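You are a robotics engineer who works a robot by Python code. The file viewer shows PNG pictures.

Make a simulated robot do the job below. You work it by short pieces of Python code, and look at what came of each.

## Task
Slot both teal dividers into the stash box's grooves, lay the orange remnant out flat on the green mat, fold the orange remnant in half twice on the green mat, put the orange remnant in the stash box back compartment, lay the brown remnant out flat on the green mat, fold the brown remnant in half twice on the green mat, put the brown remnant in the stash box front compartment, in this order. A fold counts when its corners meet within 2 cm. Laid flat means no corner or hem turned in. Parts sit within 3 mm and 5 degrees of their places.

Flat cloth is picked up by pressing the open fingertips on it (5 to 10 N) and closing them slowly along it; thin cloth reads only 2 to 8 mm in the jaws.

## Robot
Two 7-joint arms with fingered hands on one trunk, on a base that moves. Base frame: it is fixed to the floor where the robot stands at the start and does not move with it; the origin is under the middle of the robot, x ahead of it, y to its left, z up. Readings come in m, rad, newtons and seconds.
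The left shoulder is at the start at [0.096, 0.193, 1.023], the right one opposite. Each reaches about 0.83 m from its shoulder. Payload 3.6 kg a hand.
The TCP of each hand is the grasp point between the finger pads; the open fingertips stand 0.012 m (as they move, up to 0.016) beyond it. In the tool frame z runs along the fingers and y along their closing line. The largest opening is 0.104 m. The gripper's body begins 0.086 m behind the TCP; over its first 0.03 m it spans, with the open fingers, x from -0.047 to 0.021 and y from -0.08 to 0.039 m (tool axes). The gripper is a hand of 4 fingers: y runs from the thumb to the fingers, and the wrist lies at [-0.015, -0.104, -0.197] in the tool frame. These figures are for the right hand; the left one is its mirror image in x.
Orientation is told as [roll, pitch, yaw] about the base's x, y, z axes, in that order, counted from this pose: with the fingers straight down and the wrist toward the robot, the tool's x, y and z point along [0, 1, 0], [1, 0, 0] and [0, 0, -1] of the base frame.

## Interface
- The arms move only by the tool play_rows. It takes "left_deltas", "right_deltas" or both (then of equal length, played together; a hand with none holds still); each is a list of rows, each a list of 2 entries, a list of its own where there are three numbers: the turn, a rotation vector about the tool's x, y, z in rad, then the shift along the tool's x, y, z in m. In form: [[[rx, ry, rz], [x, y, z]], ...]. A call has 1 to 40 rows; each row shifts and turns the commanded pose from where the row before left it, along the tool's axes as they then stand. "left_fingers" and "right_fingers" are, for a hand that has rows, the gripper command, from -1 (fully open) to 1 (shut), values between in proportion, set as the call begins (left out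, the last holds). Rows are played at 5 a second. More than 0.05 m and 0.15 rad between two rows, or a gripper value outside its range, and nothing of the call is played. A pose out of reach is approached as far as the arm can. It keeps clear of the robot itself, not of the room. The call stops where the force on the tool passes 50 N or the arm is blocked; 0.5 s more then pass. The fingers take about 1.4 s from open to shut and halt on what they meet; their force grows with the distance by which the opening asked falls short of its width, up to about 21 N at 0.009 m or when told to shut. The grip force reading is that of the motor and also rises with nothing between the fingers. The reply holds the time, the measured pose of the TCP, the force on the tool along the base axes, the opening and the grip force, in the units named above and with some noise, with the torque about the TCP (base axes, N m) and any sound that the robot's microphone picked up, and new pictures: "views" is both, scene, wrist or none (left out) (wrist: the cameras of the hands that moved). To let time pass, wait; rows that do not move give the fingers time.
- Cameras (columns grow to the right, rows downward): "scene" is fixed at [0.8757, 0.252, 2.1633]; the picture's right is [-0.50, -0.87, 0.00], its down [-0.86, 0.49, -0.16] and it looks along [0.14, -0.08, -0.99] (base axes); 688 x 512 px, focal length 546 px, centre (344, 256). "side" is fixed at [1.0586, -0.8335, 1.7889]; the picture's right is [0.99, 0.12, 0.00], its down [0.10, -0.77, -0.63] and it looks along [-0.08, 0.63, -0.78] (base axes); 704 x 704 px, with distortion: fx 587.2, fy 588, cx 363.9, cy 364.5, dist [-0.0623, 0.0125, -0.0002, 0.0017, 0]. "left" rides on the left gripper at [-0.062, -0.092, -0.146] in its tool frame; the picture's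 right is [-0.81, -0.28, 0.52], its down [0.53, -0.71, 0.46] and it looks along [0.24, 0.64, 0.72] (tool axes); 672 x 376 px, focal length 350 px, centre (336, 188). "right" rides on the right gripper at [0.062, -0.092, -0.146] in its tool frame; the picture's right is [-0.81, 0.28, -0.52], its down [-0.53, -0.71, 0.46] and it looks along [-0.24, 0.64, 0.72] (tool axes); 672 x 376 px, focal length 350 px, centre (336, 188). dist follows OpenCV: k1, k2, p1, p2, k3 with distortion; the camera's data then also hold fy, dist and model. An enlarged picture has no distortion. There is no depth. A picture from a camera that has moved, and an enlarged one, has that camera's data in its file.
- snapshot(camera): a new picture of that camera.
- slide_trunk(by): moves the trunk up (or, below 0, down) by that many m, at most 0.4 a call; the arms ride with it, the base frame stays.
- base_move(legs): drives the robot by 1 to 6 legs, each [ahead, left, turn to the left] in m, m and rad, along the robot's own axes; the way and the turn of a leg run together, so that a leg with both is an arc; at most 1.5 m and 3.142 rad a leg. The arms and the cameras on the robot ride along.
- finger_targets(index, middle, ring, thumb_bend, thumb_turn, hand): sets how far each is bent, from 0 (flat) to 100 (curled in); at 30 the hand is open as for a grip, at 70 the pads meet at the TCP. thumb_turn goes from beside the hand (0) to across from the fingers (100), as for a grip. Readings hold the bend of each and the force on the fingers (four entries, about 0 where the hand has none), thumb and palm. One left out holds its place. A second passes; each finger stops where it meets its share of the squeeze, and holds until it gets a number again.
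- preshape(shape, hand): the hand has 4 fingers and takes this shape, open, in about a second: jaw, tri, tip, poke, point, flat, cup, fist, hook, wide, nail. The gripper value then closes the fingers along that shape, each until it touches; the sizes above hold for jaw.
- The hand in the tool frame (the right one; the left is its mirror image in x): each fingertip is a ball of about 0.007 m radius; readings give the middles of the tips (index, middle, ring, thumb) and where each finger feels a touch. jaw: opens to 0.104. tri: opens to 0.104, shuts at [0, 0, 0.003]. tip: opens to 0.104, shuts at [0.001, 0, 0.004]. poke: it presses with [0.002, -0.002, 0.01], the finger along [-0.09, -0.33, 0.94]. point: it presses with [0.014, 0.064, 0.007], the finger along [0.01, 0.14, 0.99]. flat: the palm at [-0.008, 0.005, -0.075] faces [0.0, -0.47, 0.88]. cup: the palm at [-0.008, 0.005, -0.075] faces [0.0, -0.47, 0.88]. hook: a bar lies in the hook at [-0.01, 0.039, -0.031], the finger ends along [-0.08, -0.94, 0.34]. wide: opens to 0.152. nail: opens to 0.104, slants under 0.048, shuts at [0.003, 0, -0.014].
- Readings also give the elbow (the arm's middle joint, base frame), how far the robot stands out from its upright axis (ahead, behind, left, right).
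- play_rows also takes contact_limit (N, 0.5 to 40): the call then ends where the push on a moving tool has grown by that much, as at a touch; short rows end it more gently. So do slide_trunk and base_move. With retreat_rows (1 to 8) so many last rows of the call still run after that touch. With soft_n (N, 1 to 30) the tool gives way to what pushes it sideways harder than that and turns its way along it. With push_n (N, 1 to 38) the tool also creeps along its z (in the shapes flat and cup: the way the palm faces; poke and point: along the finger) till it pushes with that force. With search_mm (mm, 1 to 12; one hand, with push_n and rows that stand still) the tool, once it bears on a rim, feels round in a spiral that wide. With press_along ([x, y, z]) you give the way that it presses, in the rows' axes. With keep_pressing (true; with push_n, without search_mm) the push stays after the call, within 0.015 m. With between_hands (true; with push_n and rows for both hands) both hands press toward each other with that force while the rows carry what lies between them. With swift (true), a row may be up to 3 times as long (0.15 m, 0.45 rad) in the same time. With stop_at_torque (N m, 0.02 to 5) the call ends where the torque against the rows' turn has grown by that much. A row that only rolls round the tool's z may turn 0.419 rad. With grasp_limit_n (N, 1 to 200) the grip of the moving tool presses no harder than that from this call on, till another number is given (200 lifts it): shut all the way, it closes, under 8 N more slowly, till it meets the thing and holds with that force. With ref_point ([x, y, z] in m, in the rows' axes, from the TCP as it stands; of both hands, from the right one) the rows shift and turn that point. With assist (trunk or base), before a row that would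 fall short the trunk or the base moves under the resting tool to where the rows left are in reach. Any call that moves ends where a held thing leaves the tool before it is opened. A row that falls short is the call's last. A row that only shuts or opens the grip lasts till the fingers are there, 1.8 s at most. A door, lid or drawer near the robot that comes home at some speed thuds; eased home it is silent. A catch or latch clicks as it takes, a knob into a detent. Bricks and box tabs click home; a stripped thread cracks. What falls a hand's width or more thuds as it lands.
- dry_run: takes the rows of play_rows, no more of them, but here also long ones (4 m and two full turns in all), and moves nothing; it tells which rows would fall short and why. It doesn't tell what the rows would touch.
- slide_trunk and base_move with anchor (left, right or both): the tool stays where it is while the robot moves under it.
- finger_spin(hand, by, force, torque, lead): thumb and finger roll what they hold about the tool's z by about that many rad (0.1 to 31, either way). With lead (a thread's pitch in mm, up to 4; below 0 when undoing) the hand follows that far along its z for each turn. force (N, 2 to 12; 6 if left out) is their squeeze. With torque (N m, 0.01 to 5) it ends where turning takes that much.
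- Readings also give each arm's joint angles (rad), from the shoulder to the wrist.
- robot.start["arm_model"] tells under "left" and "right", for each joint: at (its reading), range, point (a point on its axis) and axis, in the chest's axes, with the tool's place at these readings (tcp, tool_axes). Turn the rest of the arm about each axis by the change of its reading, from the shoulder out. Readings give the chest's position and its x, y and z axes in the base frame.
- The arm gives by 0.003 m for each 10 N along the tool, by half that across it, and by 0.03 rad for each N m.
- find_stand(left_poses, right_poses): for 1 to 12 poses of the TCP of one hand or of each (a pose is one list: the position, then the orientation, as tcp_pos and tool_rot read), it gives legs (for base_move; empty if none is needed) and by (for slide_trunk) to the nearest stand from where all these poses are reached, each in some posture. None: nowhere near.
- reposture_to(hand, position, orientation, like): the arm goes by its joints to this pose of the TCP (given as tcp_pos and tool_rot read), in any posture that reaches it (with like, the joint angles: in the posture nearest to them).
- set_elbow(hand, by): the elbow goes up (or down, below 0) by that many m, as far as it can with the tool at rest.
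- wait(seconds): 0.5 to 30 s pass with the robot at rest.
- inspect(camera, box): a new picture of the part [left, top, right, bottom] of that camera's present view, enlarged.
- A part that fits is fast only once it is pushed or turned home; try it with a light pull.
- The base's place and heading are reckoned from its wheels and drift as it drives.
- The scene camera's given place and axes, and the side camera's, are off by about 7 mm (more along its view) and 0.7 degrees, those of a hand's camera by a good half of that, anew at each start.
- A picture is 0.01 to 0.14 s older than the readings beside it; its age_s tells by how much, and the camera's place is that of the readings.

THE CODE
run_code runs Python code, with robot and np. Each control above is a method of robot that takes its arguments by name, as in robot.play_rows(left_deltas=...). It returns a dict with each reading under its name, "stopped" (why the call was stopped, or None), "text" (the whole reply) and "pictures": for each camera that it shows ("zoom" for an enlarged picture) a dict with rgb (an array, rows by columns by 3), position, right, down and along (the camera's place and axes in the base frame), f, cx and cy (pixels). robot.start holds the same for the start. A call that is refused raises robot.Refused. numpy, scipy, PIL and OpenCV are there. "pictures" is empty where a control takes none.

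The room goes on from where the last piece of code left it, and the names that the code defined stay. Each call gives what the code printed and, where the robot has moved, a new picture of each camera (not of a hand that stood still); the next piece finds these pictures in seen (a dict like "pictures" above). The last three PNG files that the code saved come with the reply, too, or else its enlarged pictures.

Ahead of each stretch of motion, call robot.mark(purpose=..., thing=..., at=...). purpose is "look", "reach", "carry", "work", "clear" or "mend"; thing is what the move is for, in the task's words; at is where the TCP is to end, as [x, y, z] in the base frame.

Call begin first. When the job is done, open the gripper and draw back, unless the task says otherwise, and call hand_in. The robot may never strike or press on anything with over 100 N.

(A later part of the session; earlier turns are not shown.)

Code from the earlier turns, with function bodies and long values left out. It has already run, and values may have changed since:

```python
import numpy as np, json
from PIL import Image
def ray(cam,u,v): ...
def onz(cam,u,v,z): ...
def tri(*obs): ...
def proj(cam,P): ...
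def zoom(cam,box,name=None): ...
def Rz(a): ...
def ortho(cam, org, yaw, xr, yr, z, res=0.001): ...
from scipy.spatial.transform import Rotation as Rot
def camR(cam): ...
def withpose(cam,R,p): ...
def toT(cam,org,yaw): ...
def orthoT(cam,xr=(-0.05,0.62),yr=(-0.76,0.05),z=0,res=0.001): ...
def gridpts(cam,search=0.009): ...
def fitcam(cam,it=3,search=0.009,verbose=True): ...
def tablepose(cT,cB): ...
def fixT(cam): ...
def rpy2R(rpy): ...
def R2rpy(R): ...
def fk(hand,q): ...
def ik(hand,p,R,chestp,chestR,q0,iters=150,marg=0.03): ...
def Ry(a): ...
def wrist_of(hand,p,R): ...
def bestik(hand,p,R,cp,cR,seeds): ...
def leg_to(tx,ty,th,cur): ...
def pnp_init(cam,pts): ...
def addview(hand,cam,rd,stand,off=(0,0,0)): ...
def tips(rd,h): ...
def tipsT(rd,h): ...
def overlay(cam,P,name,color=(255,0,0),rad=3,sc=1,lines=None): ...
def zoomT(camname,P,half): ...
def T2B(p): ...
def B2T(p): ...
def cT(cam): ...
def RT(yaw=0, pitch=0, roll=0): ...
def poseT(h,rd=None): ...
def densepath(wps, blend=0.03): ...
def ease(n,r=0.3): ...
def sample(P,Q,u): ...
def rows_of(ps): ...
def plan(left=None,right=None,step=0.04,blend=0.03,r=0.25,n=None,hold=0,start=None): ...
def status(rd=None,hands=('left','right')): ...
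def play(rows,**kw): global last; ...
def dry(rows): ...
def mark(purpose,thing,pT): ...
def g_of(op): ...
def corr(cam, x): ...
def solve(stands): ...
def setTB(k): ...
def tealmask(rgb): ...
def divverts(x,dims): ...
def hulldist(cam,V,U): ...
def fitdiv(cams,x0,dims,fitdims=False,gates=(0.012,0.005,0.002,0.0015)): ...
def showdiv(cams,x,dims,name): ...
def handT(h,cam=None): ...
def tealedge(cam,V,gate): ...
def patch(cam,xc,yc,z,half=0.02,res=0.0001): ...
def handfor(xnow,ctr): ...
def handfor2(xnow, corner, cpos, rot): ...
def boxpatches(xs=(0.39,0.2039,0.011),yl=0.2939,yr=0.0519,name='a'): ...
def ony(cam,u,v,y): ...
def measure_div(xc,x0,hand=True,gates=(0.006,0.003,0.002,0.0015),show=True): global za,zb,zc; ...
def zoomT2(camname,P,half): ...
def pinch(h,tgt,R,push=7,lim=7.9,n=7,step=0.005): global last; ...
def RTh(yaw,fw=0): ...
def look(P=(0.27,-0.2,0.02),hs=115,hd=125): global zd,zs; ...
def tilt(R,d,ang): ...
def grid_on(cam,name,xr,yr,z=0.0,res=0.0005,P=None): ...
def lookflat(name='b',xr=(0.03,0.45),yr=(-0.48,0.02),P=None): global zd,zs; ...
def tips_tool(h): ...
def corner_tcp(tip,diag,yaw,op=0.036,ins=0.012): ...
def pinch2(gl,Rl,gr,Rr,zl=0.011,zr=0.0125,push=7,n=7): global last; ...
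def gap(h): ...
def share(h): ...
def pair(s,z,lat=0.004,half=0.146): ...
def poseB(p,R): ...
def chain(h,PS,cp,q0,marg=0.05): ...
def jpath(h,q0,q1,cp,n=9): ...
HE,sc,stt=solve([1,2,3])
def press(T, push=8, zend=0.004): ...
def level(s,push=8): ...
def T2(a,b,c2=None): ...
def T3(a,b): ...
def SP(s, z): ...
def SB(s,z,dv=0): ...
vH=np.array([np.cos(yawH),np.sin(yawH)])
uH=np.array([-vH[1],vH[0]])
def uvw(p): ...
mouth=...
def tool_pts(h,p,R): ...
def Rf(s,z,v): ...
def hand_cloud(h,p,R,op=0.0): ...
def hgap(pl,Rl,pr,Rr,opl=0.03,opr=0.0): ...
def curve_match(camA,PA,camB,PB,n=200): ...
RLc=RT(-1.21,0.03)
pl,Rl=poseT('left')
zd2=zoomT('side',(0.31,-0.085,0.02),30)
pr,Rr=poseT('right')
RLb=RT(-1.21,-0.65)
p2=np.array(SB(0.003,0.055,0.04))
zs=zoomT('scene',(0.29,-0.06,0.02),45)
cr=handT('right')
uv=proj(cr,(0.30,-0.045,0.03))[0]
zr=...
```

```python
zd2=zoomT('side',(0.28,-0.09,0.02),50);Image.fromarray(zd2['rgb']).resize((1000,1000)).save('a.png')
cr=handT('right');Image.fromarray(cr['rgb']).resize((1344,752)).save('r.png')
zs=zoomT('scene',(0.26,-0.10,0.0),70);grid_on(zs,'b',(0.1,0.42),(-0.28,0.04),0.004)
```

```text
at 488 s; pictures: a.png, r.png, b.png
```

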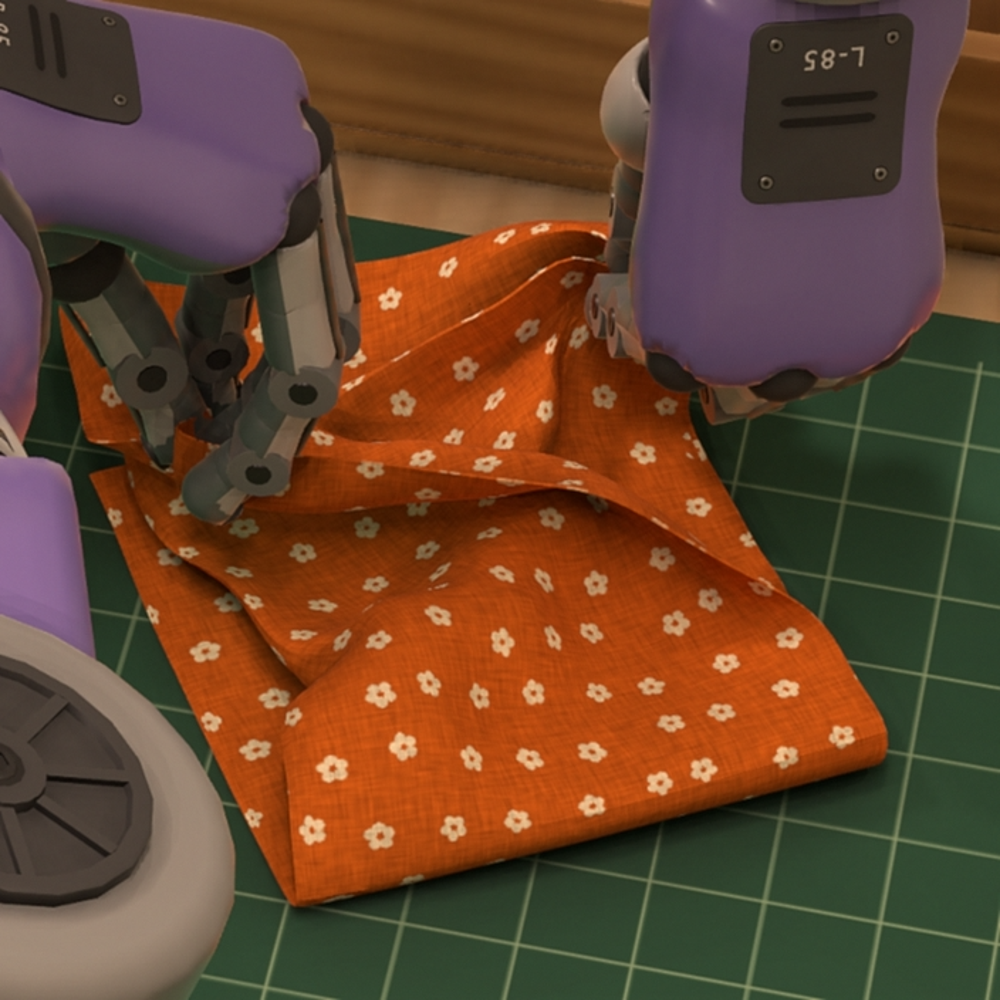

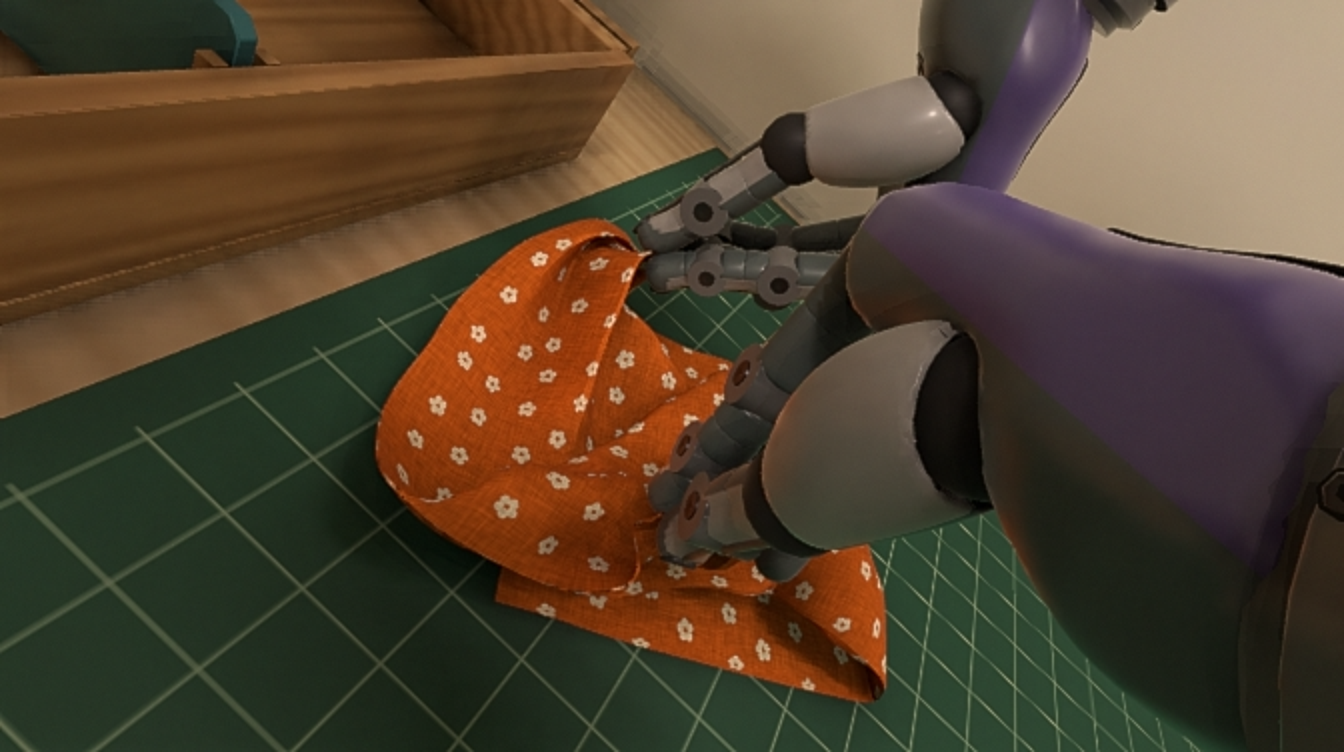

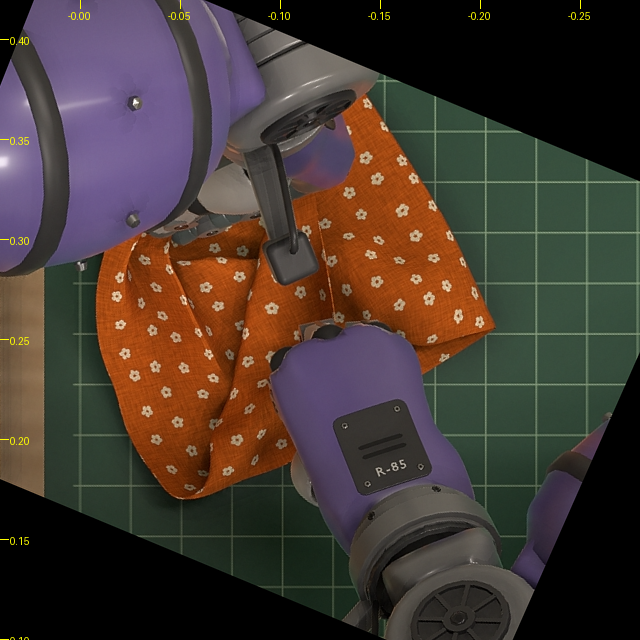

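```python
mark('mend','orange remnant',poseT('left')[0])
last=robot.base_move(legs=[[-0.13,-0.065,0]],anchor='both');status()
print(last['robot x, y, heading'],gap('left'),gap('right'),last['trunk travel left (down, up)'])
```

```text
left T [ 0.3022 -0.0458  0.0532] rpy [-0.008  0.651 -1.214] F [-0.1 -0.2  0.5] M [0.02, -0.03, -0.02] open 0.0 grip 9.9 ff [0.0, 0.1, 0.1, 0.1, 0.0, 0.0] elbow [0.09 0.06 0.35] q [ 2.35  0.36 -2.13  1.11  1.99 -1.26 -0.59]
right T [ 0.2116 -0.105   0.0506] rpy [ 0.003 -0.222  0.309] F [ 0.4  0.2 -0.2] M [0.01, -0.02, 0.01] open 0.0 grip 9.8 ff [0.0, 0.0, 0.0, 0.1, 0.1, 0.1] elbow [ 0.1  -0.46  0.23] q [ 1.91  0.24 -1.63  1.96  0.48 -1.44  1.49]
[0.5191, 0.073, -0.123] 0.0078 0.0069 [-0.352, 0.184]
at 492 s; pictures: scene, side
```

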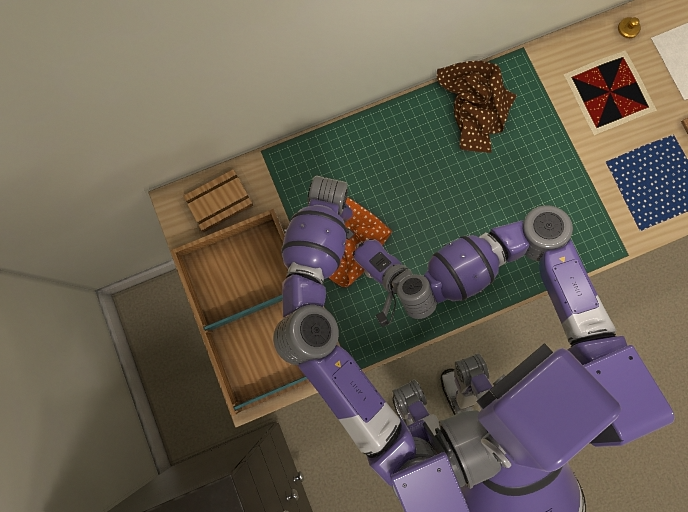

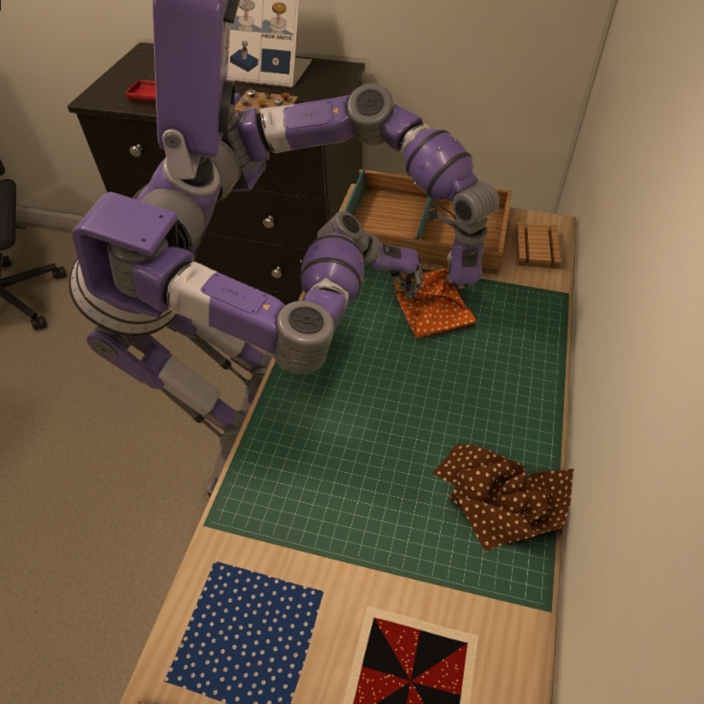

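```python
def replay(h,rows,start=None):
    p,R=start or poseT(h);out=[]
    for rv,sh in rows[h+'_deltas']:
        p=p+R@np.array(sh)/1.0;R=R@Rot.from_rotvec(rv).as_matrix();out.append((p,R))
    return out
def check(rows,opl=0.0,opr=0.0,verbose=True):
    n=len(next(iter(rows.values())))
    L=replay('left',rows) if 'left_deltas' in rows else [poseT('left')]*n
    R_=replay('right',rows) if 'right_deltas' in rows else [poseT('right')]*n
    g=[hgap(*l,*r,opl=opl,opr=opr)[0] for l,r in zip(L,R_)];d=[np.linalg.norm(l[0]-r[0]) for l,r in zip(L,R_)]
    t=robot.dry_run(**rows)['text']
    if verbose: print('rows',n,'min gap',min(g),'at',int(np.argmin(g)),'dist',np.round([min(d),max(d)],3),'|',t.split('\n')[0] if 'every row' in t else t[:900])
    return 'every row' in t
rows=plan(left=[((0.33,-0.08,0.20),RT(-0.7,-0.1)),((0.42,-0.11,0.39),RT(-0.15,0.55))],right=[((0.27,-0.26,0.21),RT(0.25,0.3)),((0.42,-0.335,0.42),RT(0.15,0.55))],step=0.035,blend=0.06)
check(rows)
```

```text
rows 19 min gap 0.049 at 1 dist [0.11  0.227] | every row is in reach
at 492 s; pictures: scene, side
```

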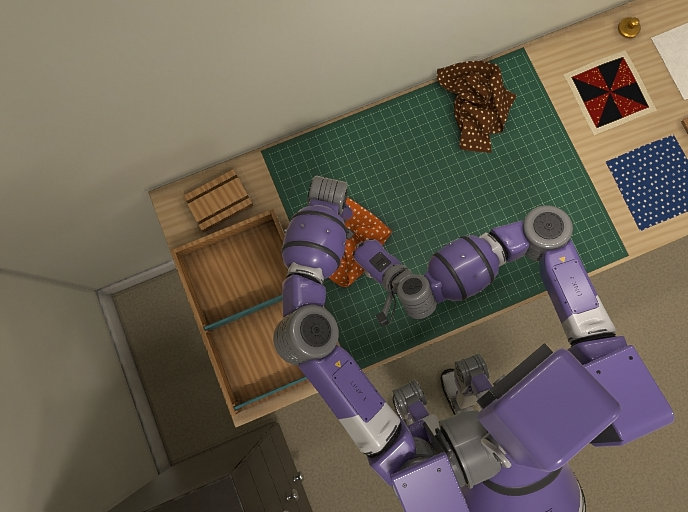

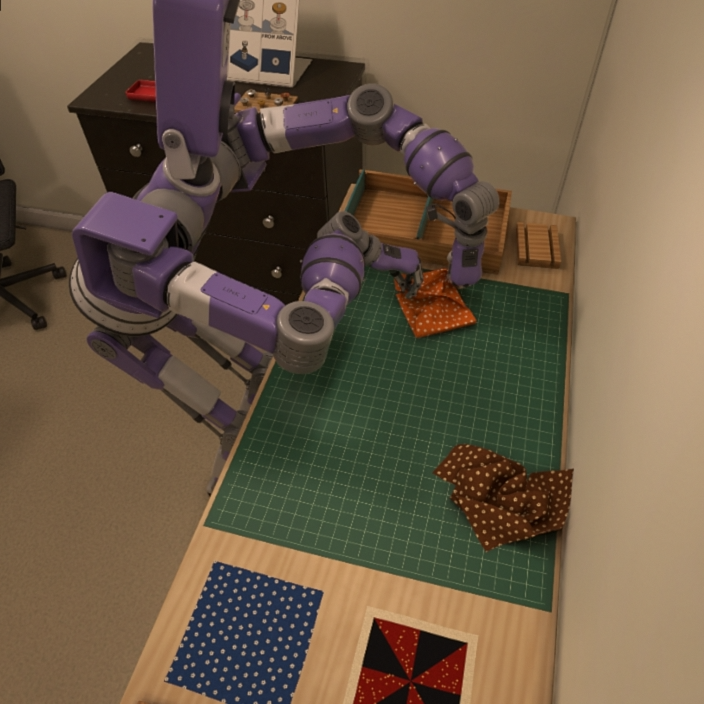

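```python
rows=plan(left=[((0.34,-0.08,0.20),RT(-0.7,-0.1)),((0.49,-0.11,0.385),RT(-0.15,0.6))],right=[((0.29,-0.26,0.21),RT(0.25,0.3)),((0.49,-0.335,0.415),RT(0.15,0.6))],step=0.035,blend=0.06)
if check(rows):
    mark('mend','orange remnant',(0.49,-0.22,0.40))
    play(rows)
    print(gap('left'),gap('right'))
    zd=zoomT('side',(0.47,-0.22,0.2),130);Image.fromarray(zd['rgb']).save('a.png')
```

```text
rows 19 min gap 0.049 at 1 dist [0.11  0.227] | every row is in reach
left T [ 0.4885 -0.1108  0.3849] rpy [-0.004 -0.6   -0.149] F [ 0.2 -0.9 -0.3] M [0.0, 0.0, -0.02] open 0.0 grip 10.2 ff [0.0, 0.1, 0.0, 0.1, 0.0, 0.1] elbow [0.05 0.08 0.44] q [ 2.67  0.43 -1.95  1.13  1.25 -0.64  0.88]
right T [ 0.4935 -0.3365  0.4143] rpy [ 0.004 -0.6    0.15 ] F [ 0.2  0.2 -0.4] M [0.0, -0.05, 0.03] open 0.0 grip 10.2 ff [0.0, 0.0, 0.0, 0.0, 0.1, 0.0] elbow [ 0.08 -0.51  0.39] q [ 2.4   0.42 -1.28  1.02  0.99 -0.93  0.55]
  > left joints allow a turn about the tool's z of: [0.175, -1.222]
  > right joints allow a turn about the tool's z of: [1.047, -0.698]
0.0084 0.0087
at 497 s; pictures: scene, right, left, side, a.png
```

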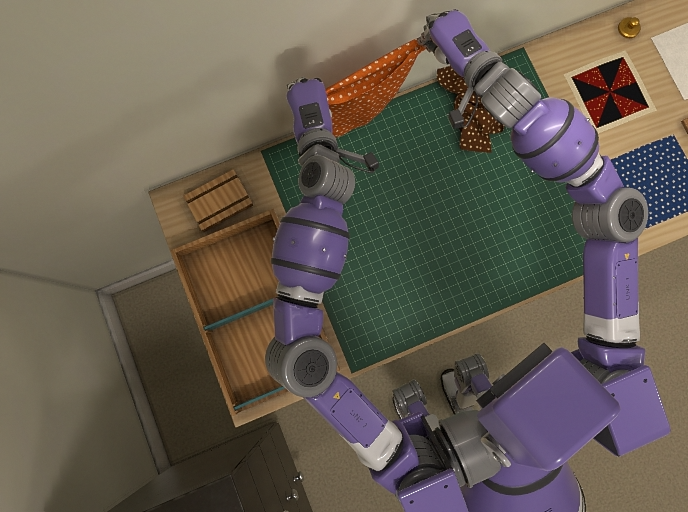

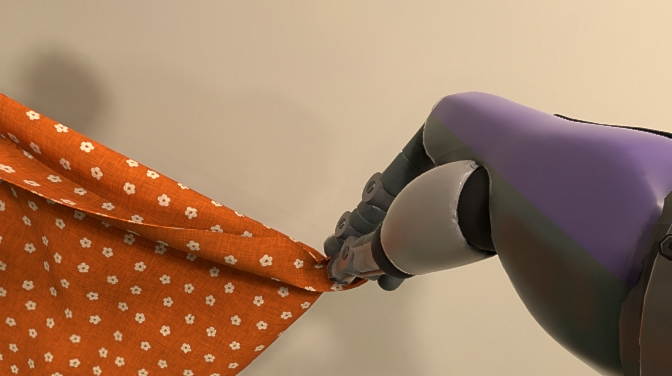

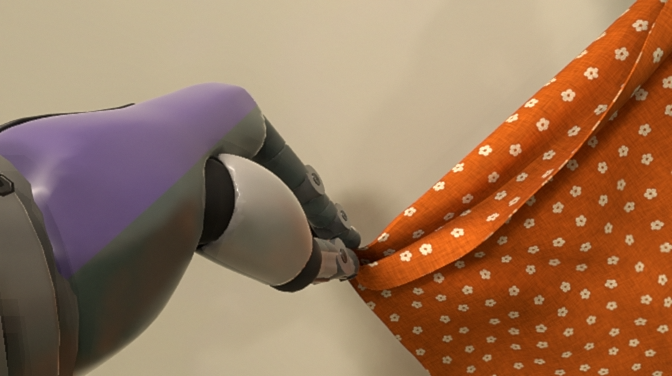

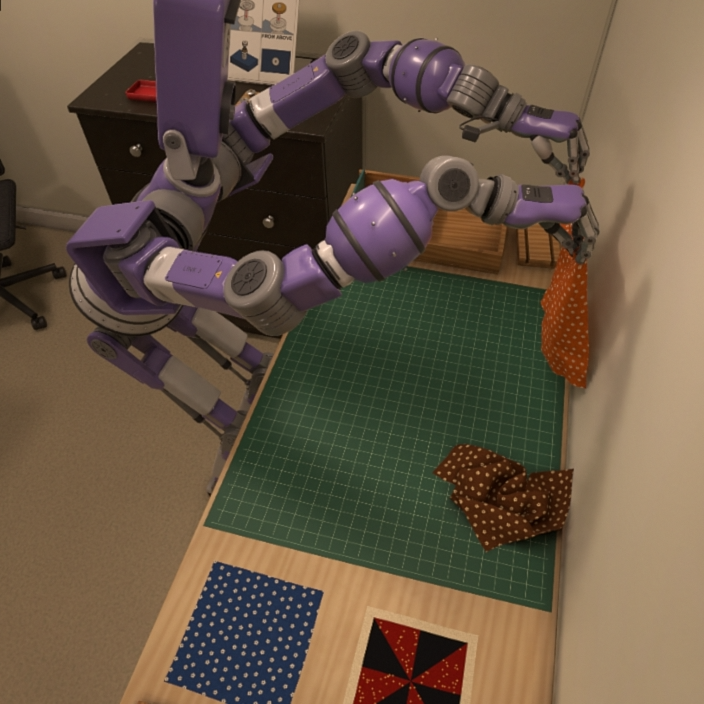

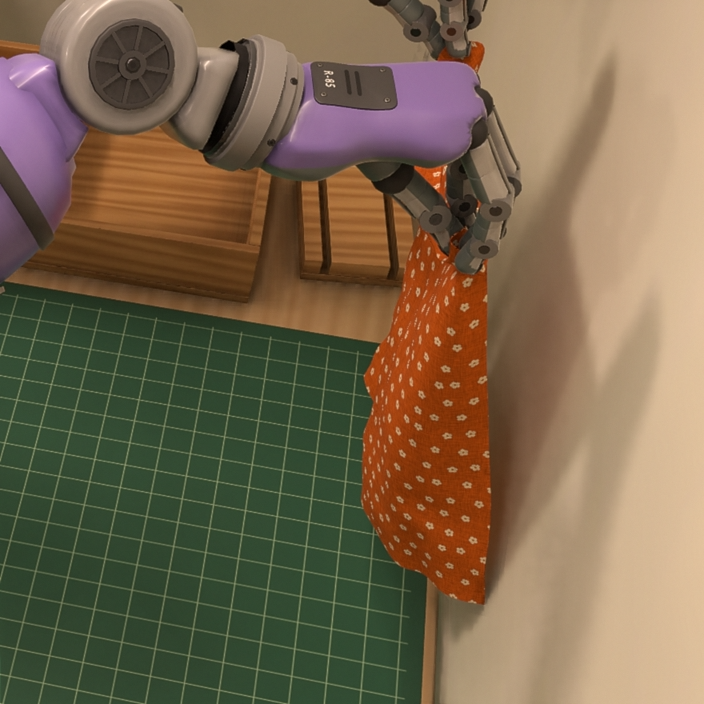

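```python
cl=handT('left');cr=handT('right')
Image.fromarray(np.vstack([np.array(Image.fromarray(cl['rgb']).resize((1008,564))),np.array(Image.fromarray(cr['rgb']).resize((1008,564)))])).save('l.png')
zs=zoomT('scene',(0.48,-0.22,0.3),75);Image.fromarray(zs['rgb']).resize((1032,768)).save('s.png')
zl=cT(corr(robot.inspect(camera='left',box=[290,215,450,305])['pictures']['zoom'],HE['left']))
zr=cT(corr(robot.inspect(camera='right',box=[240,215,400,305])['pictures']['zoom'],HE['right']))
Image.fromarray(np.vstack([zl['rgb'],zr['rgb']])).save('r.png')
```

```text
at 503 s; pictures: l.png, s.png, r.png
```

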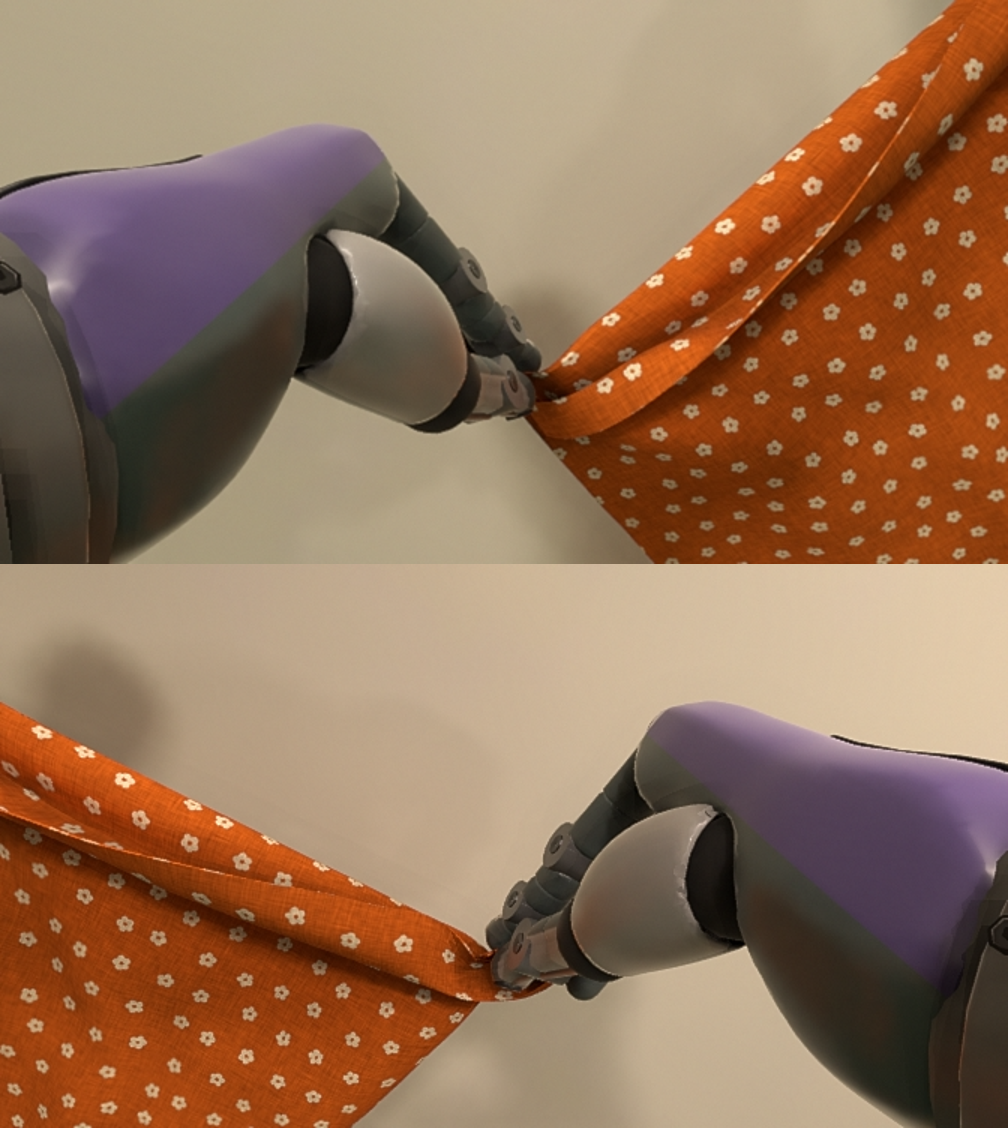

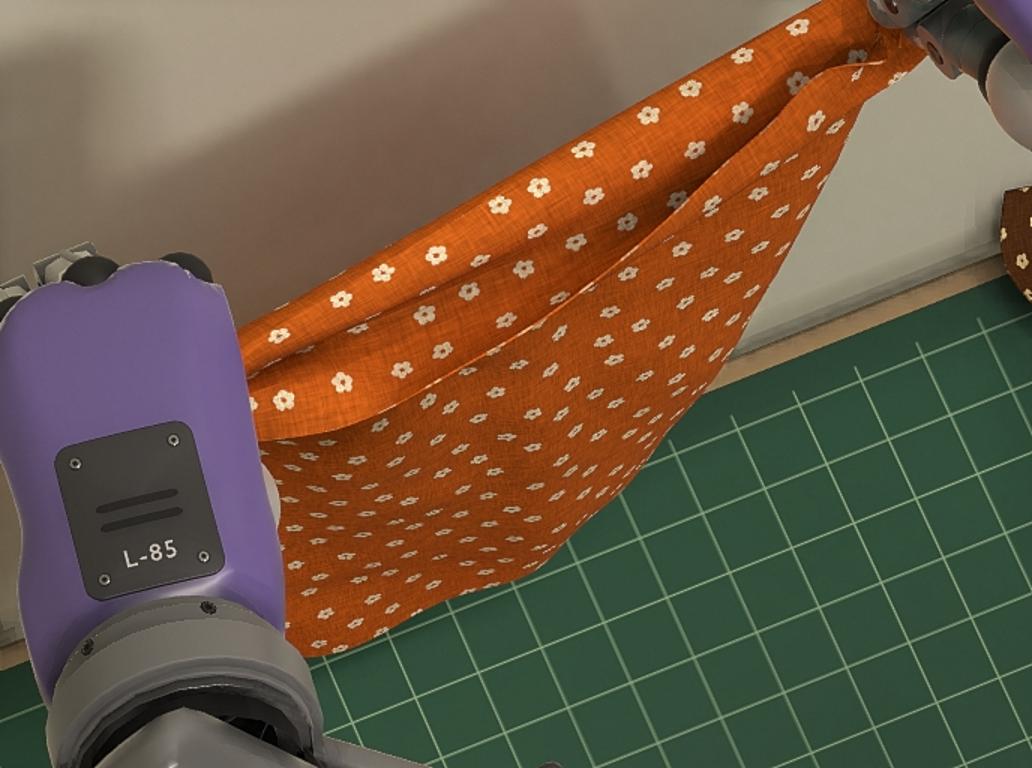

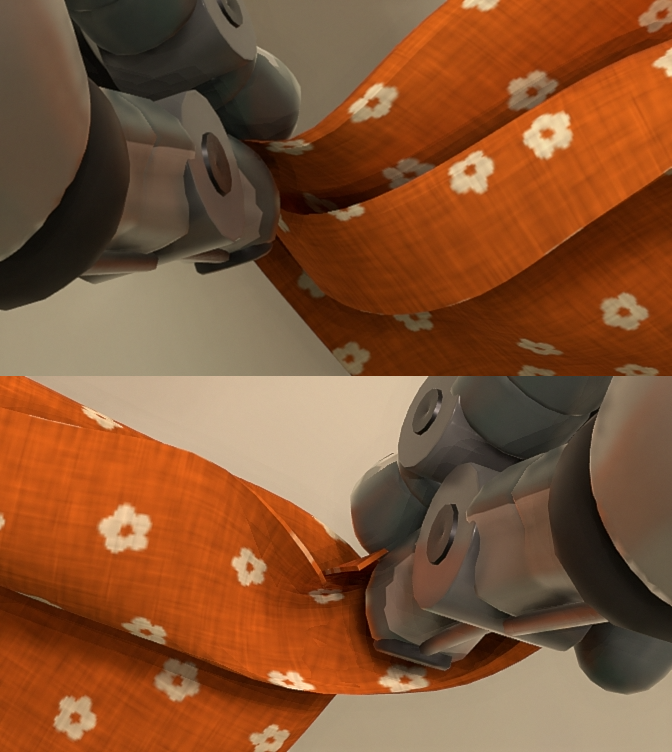

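```python
rows=plan(left=[((0.525,-0.10,0.36),RT(-0.15,0.6)),((0.51,-0.10,0.315),RT(-0.15,0.6)),((0.27,-0.10,0.085),RT(-0.15,0.1)),((0.21,-0.10,0.06),RT(-0.15,0.0))],
          right=[((0.525,-0.34,0.405),RT(0.15,0.6)),((0.51,-0.34,0.36),RT(0.15,0.6)),((0.265,-0.34,0.125),RT(0.4,0.35)),((0.165,-0.34,0.06),RT(0.6,0.3))],step=0.022,blend=0.03)
if check(rows):
    mark('mend','orange remnant',(0.19,-0.22,0.06))
    play(rows)
    print(gap('left'),gap('right'))
    lookflat('b',(0.08,0.58),(-0.45,0.0))
```

```text
rows 31 min gap 0.108 at 0 dist [0.229 0.244] | every row is in reach
STOPPED: stopped in row 20 (left hand): the force on the tool passed its limit at 63 N (the readings are from after the stop); the commanded pose is now the measured one
left T [ 0.364  -0.0979  0.1774] rpy [ 0.004 -0.303 -0.149] F [-0.7 -1.9 -1. ] M [0.0, 0.02, 0.05] open 0.0 grip 9.9 ff [0.0, 0.0, 0.1, 0.0, 0.0, 0.0] elbow [0.03 0.16 0.4 ] q [ 2.56  0.69 -2.05  1.8   0.91 -0.83  1.32]
right T [ 0.3334 -0.3368  0.1901] rpy [-0.008 -0.419  0.334] F [-0.7  3.6 -0.3] M [0.04, 0.02, -0.02] open 0.0 grip 10.3 ff [0.0, 0.0, 0.1, 0.0, 0.1, 0.1] elbow [ 0.   -0.64  0.29] q [ 2.04  0.93 -1.37  1.98  0.79 -0.95  0.93]
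  > left joints allow a turn about the tool's z of: [0.349, -2.443]
  > right joints allow a turn about the tool's z of: [2.269, -3.316]
  > stops so far: 1, the hardest at 63 N
  > stopped in row 20 (left hand): the force on the tool passed its limit at 63 N (the readings are from after the stop); the commanded pose is now the measured one
0.0068 0.0062
at 512 s; hardest force stop 63 N; pictures: scene, right, left, side, b.png, a.png
```

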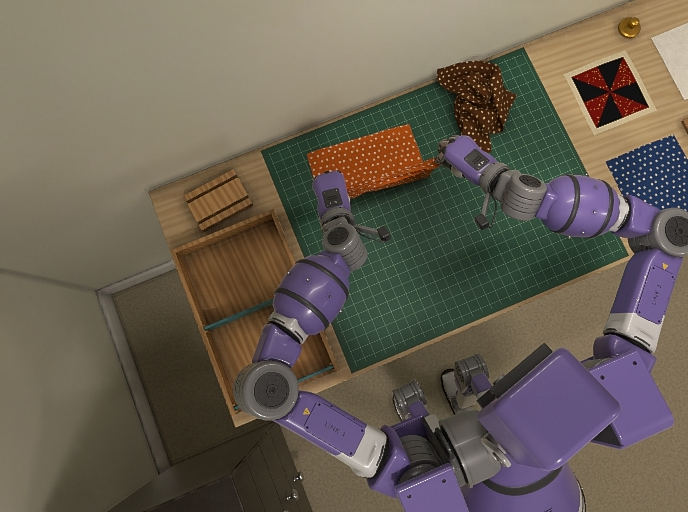

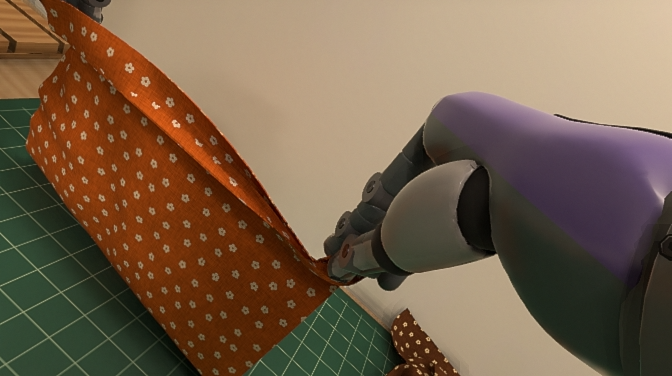

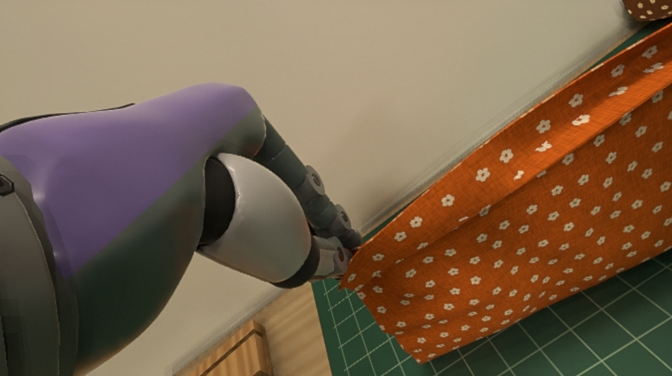

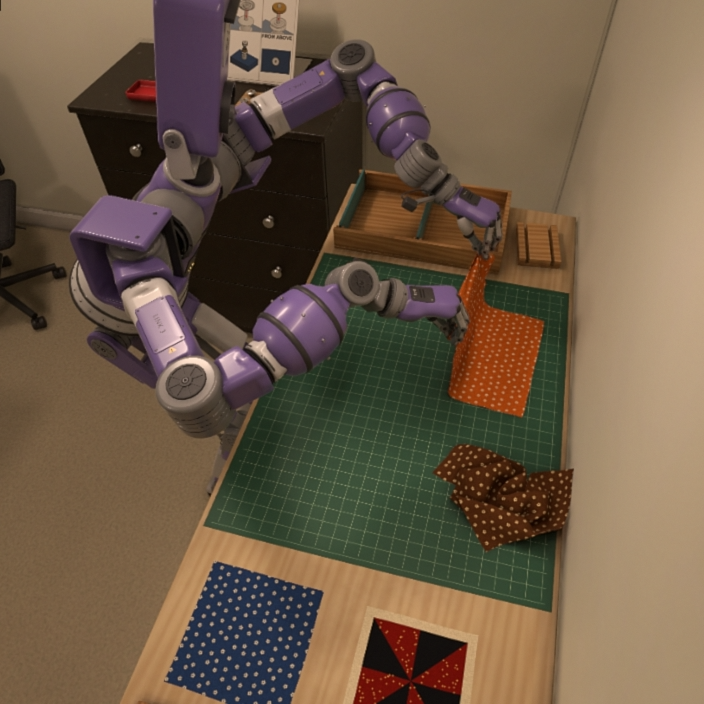

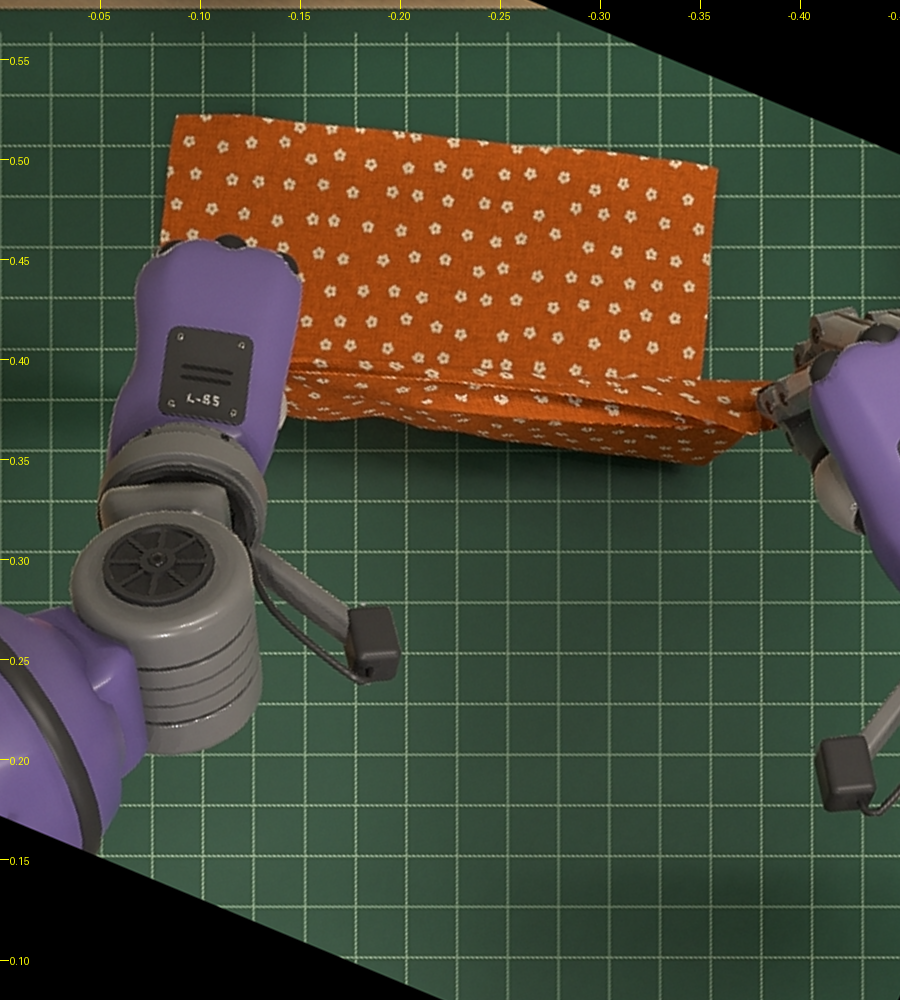

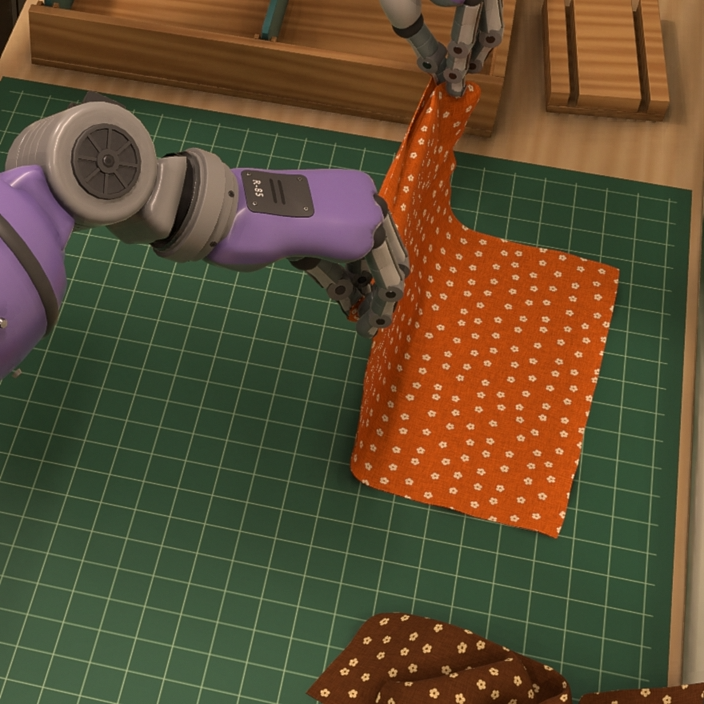

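```python
rows=plan(left=[((0.35,-0.101,0.165),RT(-0.15,0.28)),((0.27,-0.092,0.085),RT(-0.15,0.1)),((0.215,-0.088,0.06),RT(-0.15,0.0))],
          right=[((0.32,-0.329,0.178),RT(0.34,0.4)),((0.235,-0.318,0.105),RT(0.45,0.35)),((0.17,-0.312,0.06),RT(0.6,0.3))],step=0.02,blend=0.02)
if check(rows):
    mark('mend','orange remnant',(0.19,-0.2,0.06))
    play(rows)
    print(gap('left'),gap('right'))
    lookflat('b',(0.08,0.58),(-0.42,0.02))
```

```text
rows 13 min gap 0.133 at 2 dist [0.228 0.238] | every row is in reach
left T [ 0.2153 -0.0895  0.0579] rpy [ 0.002 -0.002 -0.152] F [ 0.4 -0.7 -0.4] M [-0.03, -0.04, -0.01] open 0.0 grip 9.9 ff [0.0, 0.1, 0.1, 0.1, 0.0, 0.0] elbow [0.01 0.19 0.36] q [ 2.46  0.83 -2.14  2.2   0.88 -1.01  1.48]
right T [ 0.1712 -0.3131  0.0617] rpy [-0.002 -0.304  0.596] F [ 1.   0.2 -0.7] M [0.04, 0.0, -0.04] open 0.0 grip 10.0 ff [0.0, 0.0, 0.0, 0.0, 0.0, 0.0] elbow [-0.06 -0.68  0.24] q [ 1.7   1.15 -1.46  2.42  0.51 -0.84  0.99]
  > left joints allow a turn about the tool's z of: [0.524, -2.269]
  > right joints allow a turn about the tool's z of: [1.92, -0.524]
  > stops so far: 1, the hardest at 63 N
0.0064 0.008
at 516 s; pictures: scene, right, left, side, b.png, a.png
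```

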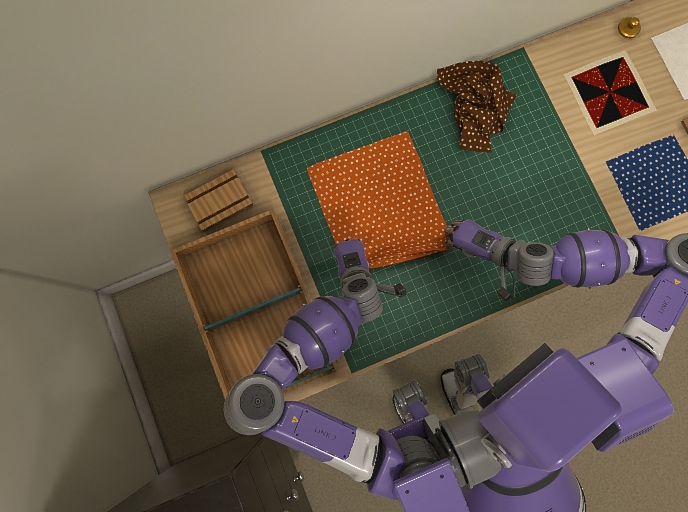

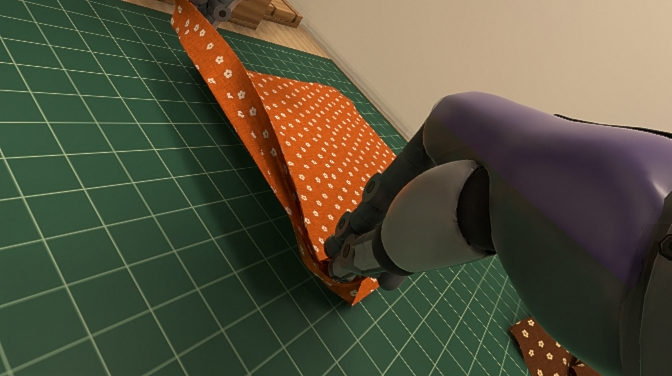

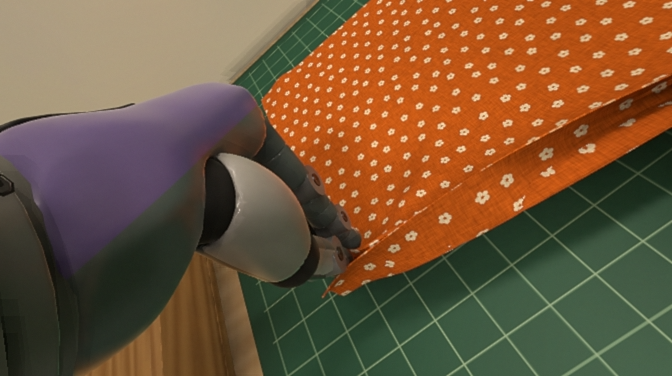

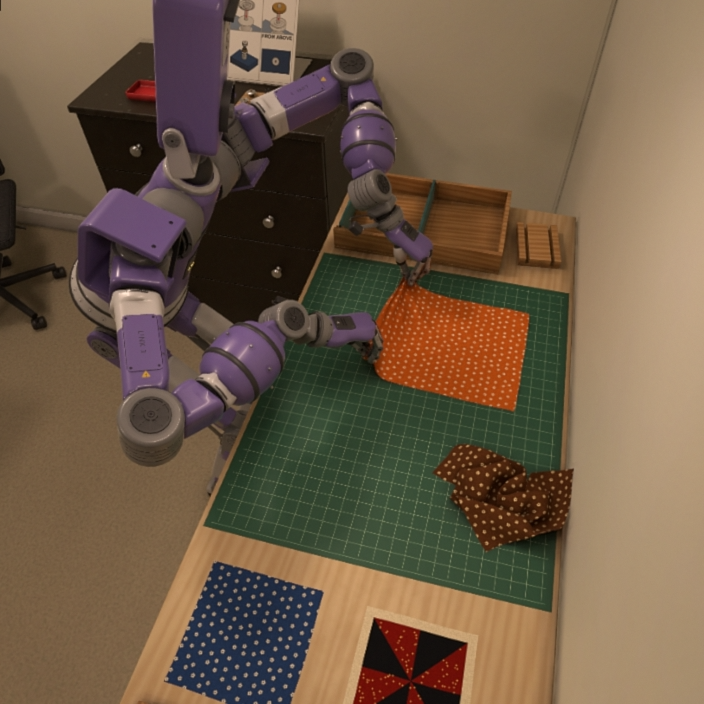

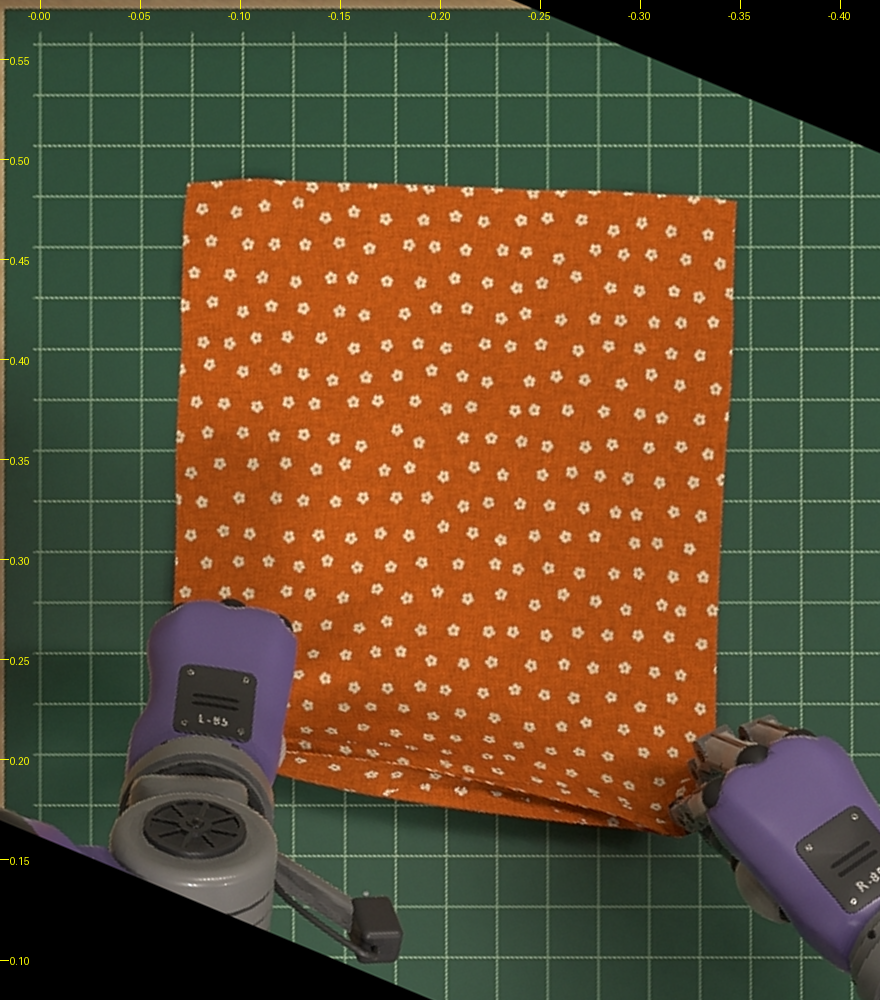

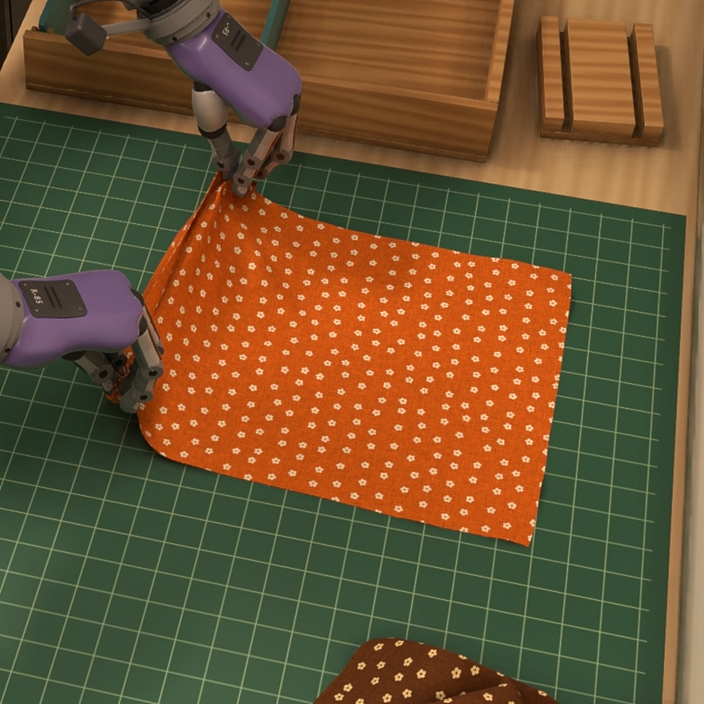

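```python
zl=cT(corr(robot.inspect(camera='left',box=[270,190,510,325])['pictures']['zoom'],HE['left']))
zr=cT(corr(robot.inspect(camera='right',box=[220,185,440,309])['pictures']['zoom'],HE['right']))
Image.fromarray(zl['rgb']).resize((1008,564)).save('l.png');Image.fromarray(zr['rgb']).resize((1008,564)).save('r.png')
zr2=cT(corr(robot.inspect(camera='right',box=[110,0,350,134])['pictures']['zoom'],HE['right']))
zd2=zoomT('side',(0.18,-0.21,0.03),62)
im=Image.new('RGB',(1376,704));im.paste(Image.fromarray(zd2['rgb']),(0,0));im.paste(Image.fromarray(zr2['rgb']),(704,0));im.save('a.png')
```

```text
at 516 s; pictures: l.png, r.png, a.png
```

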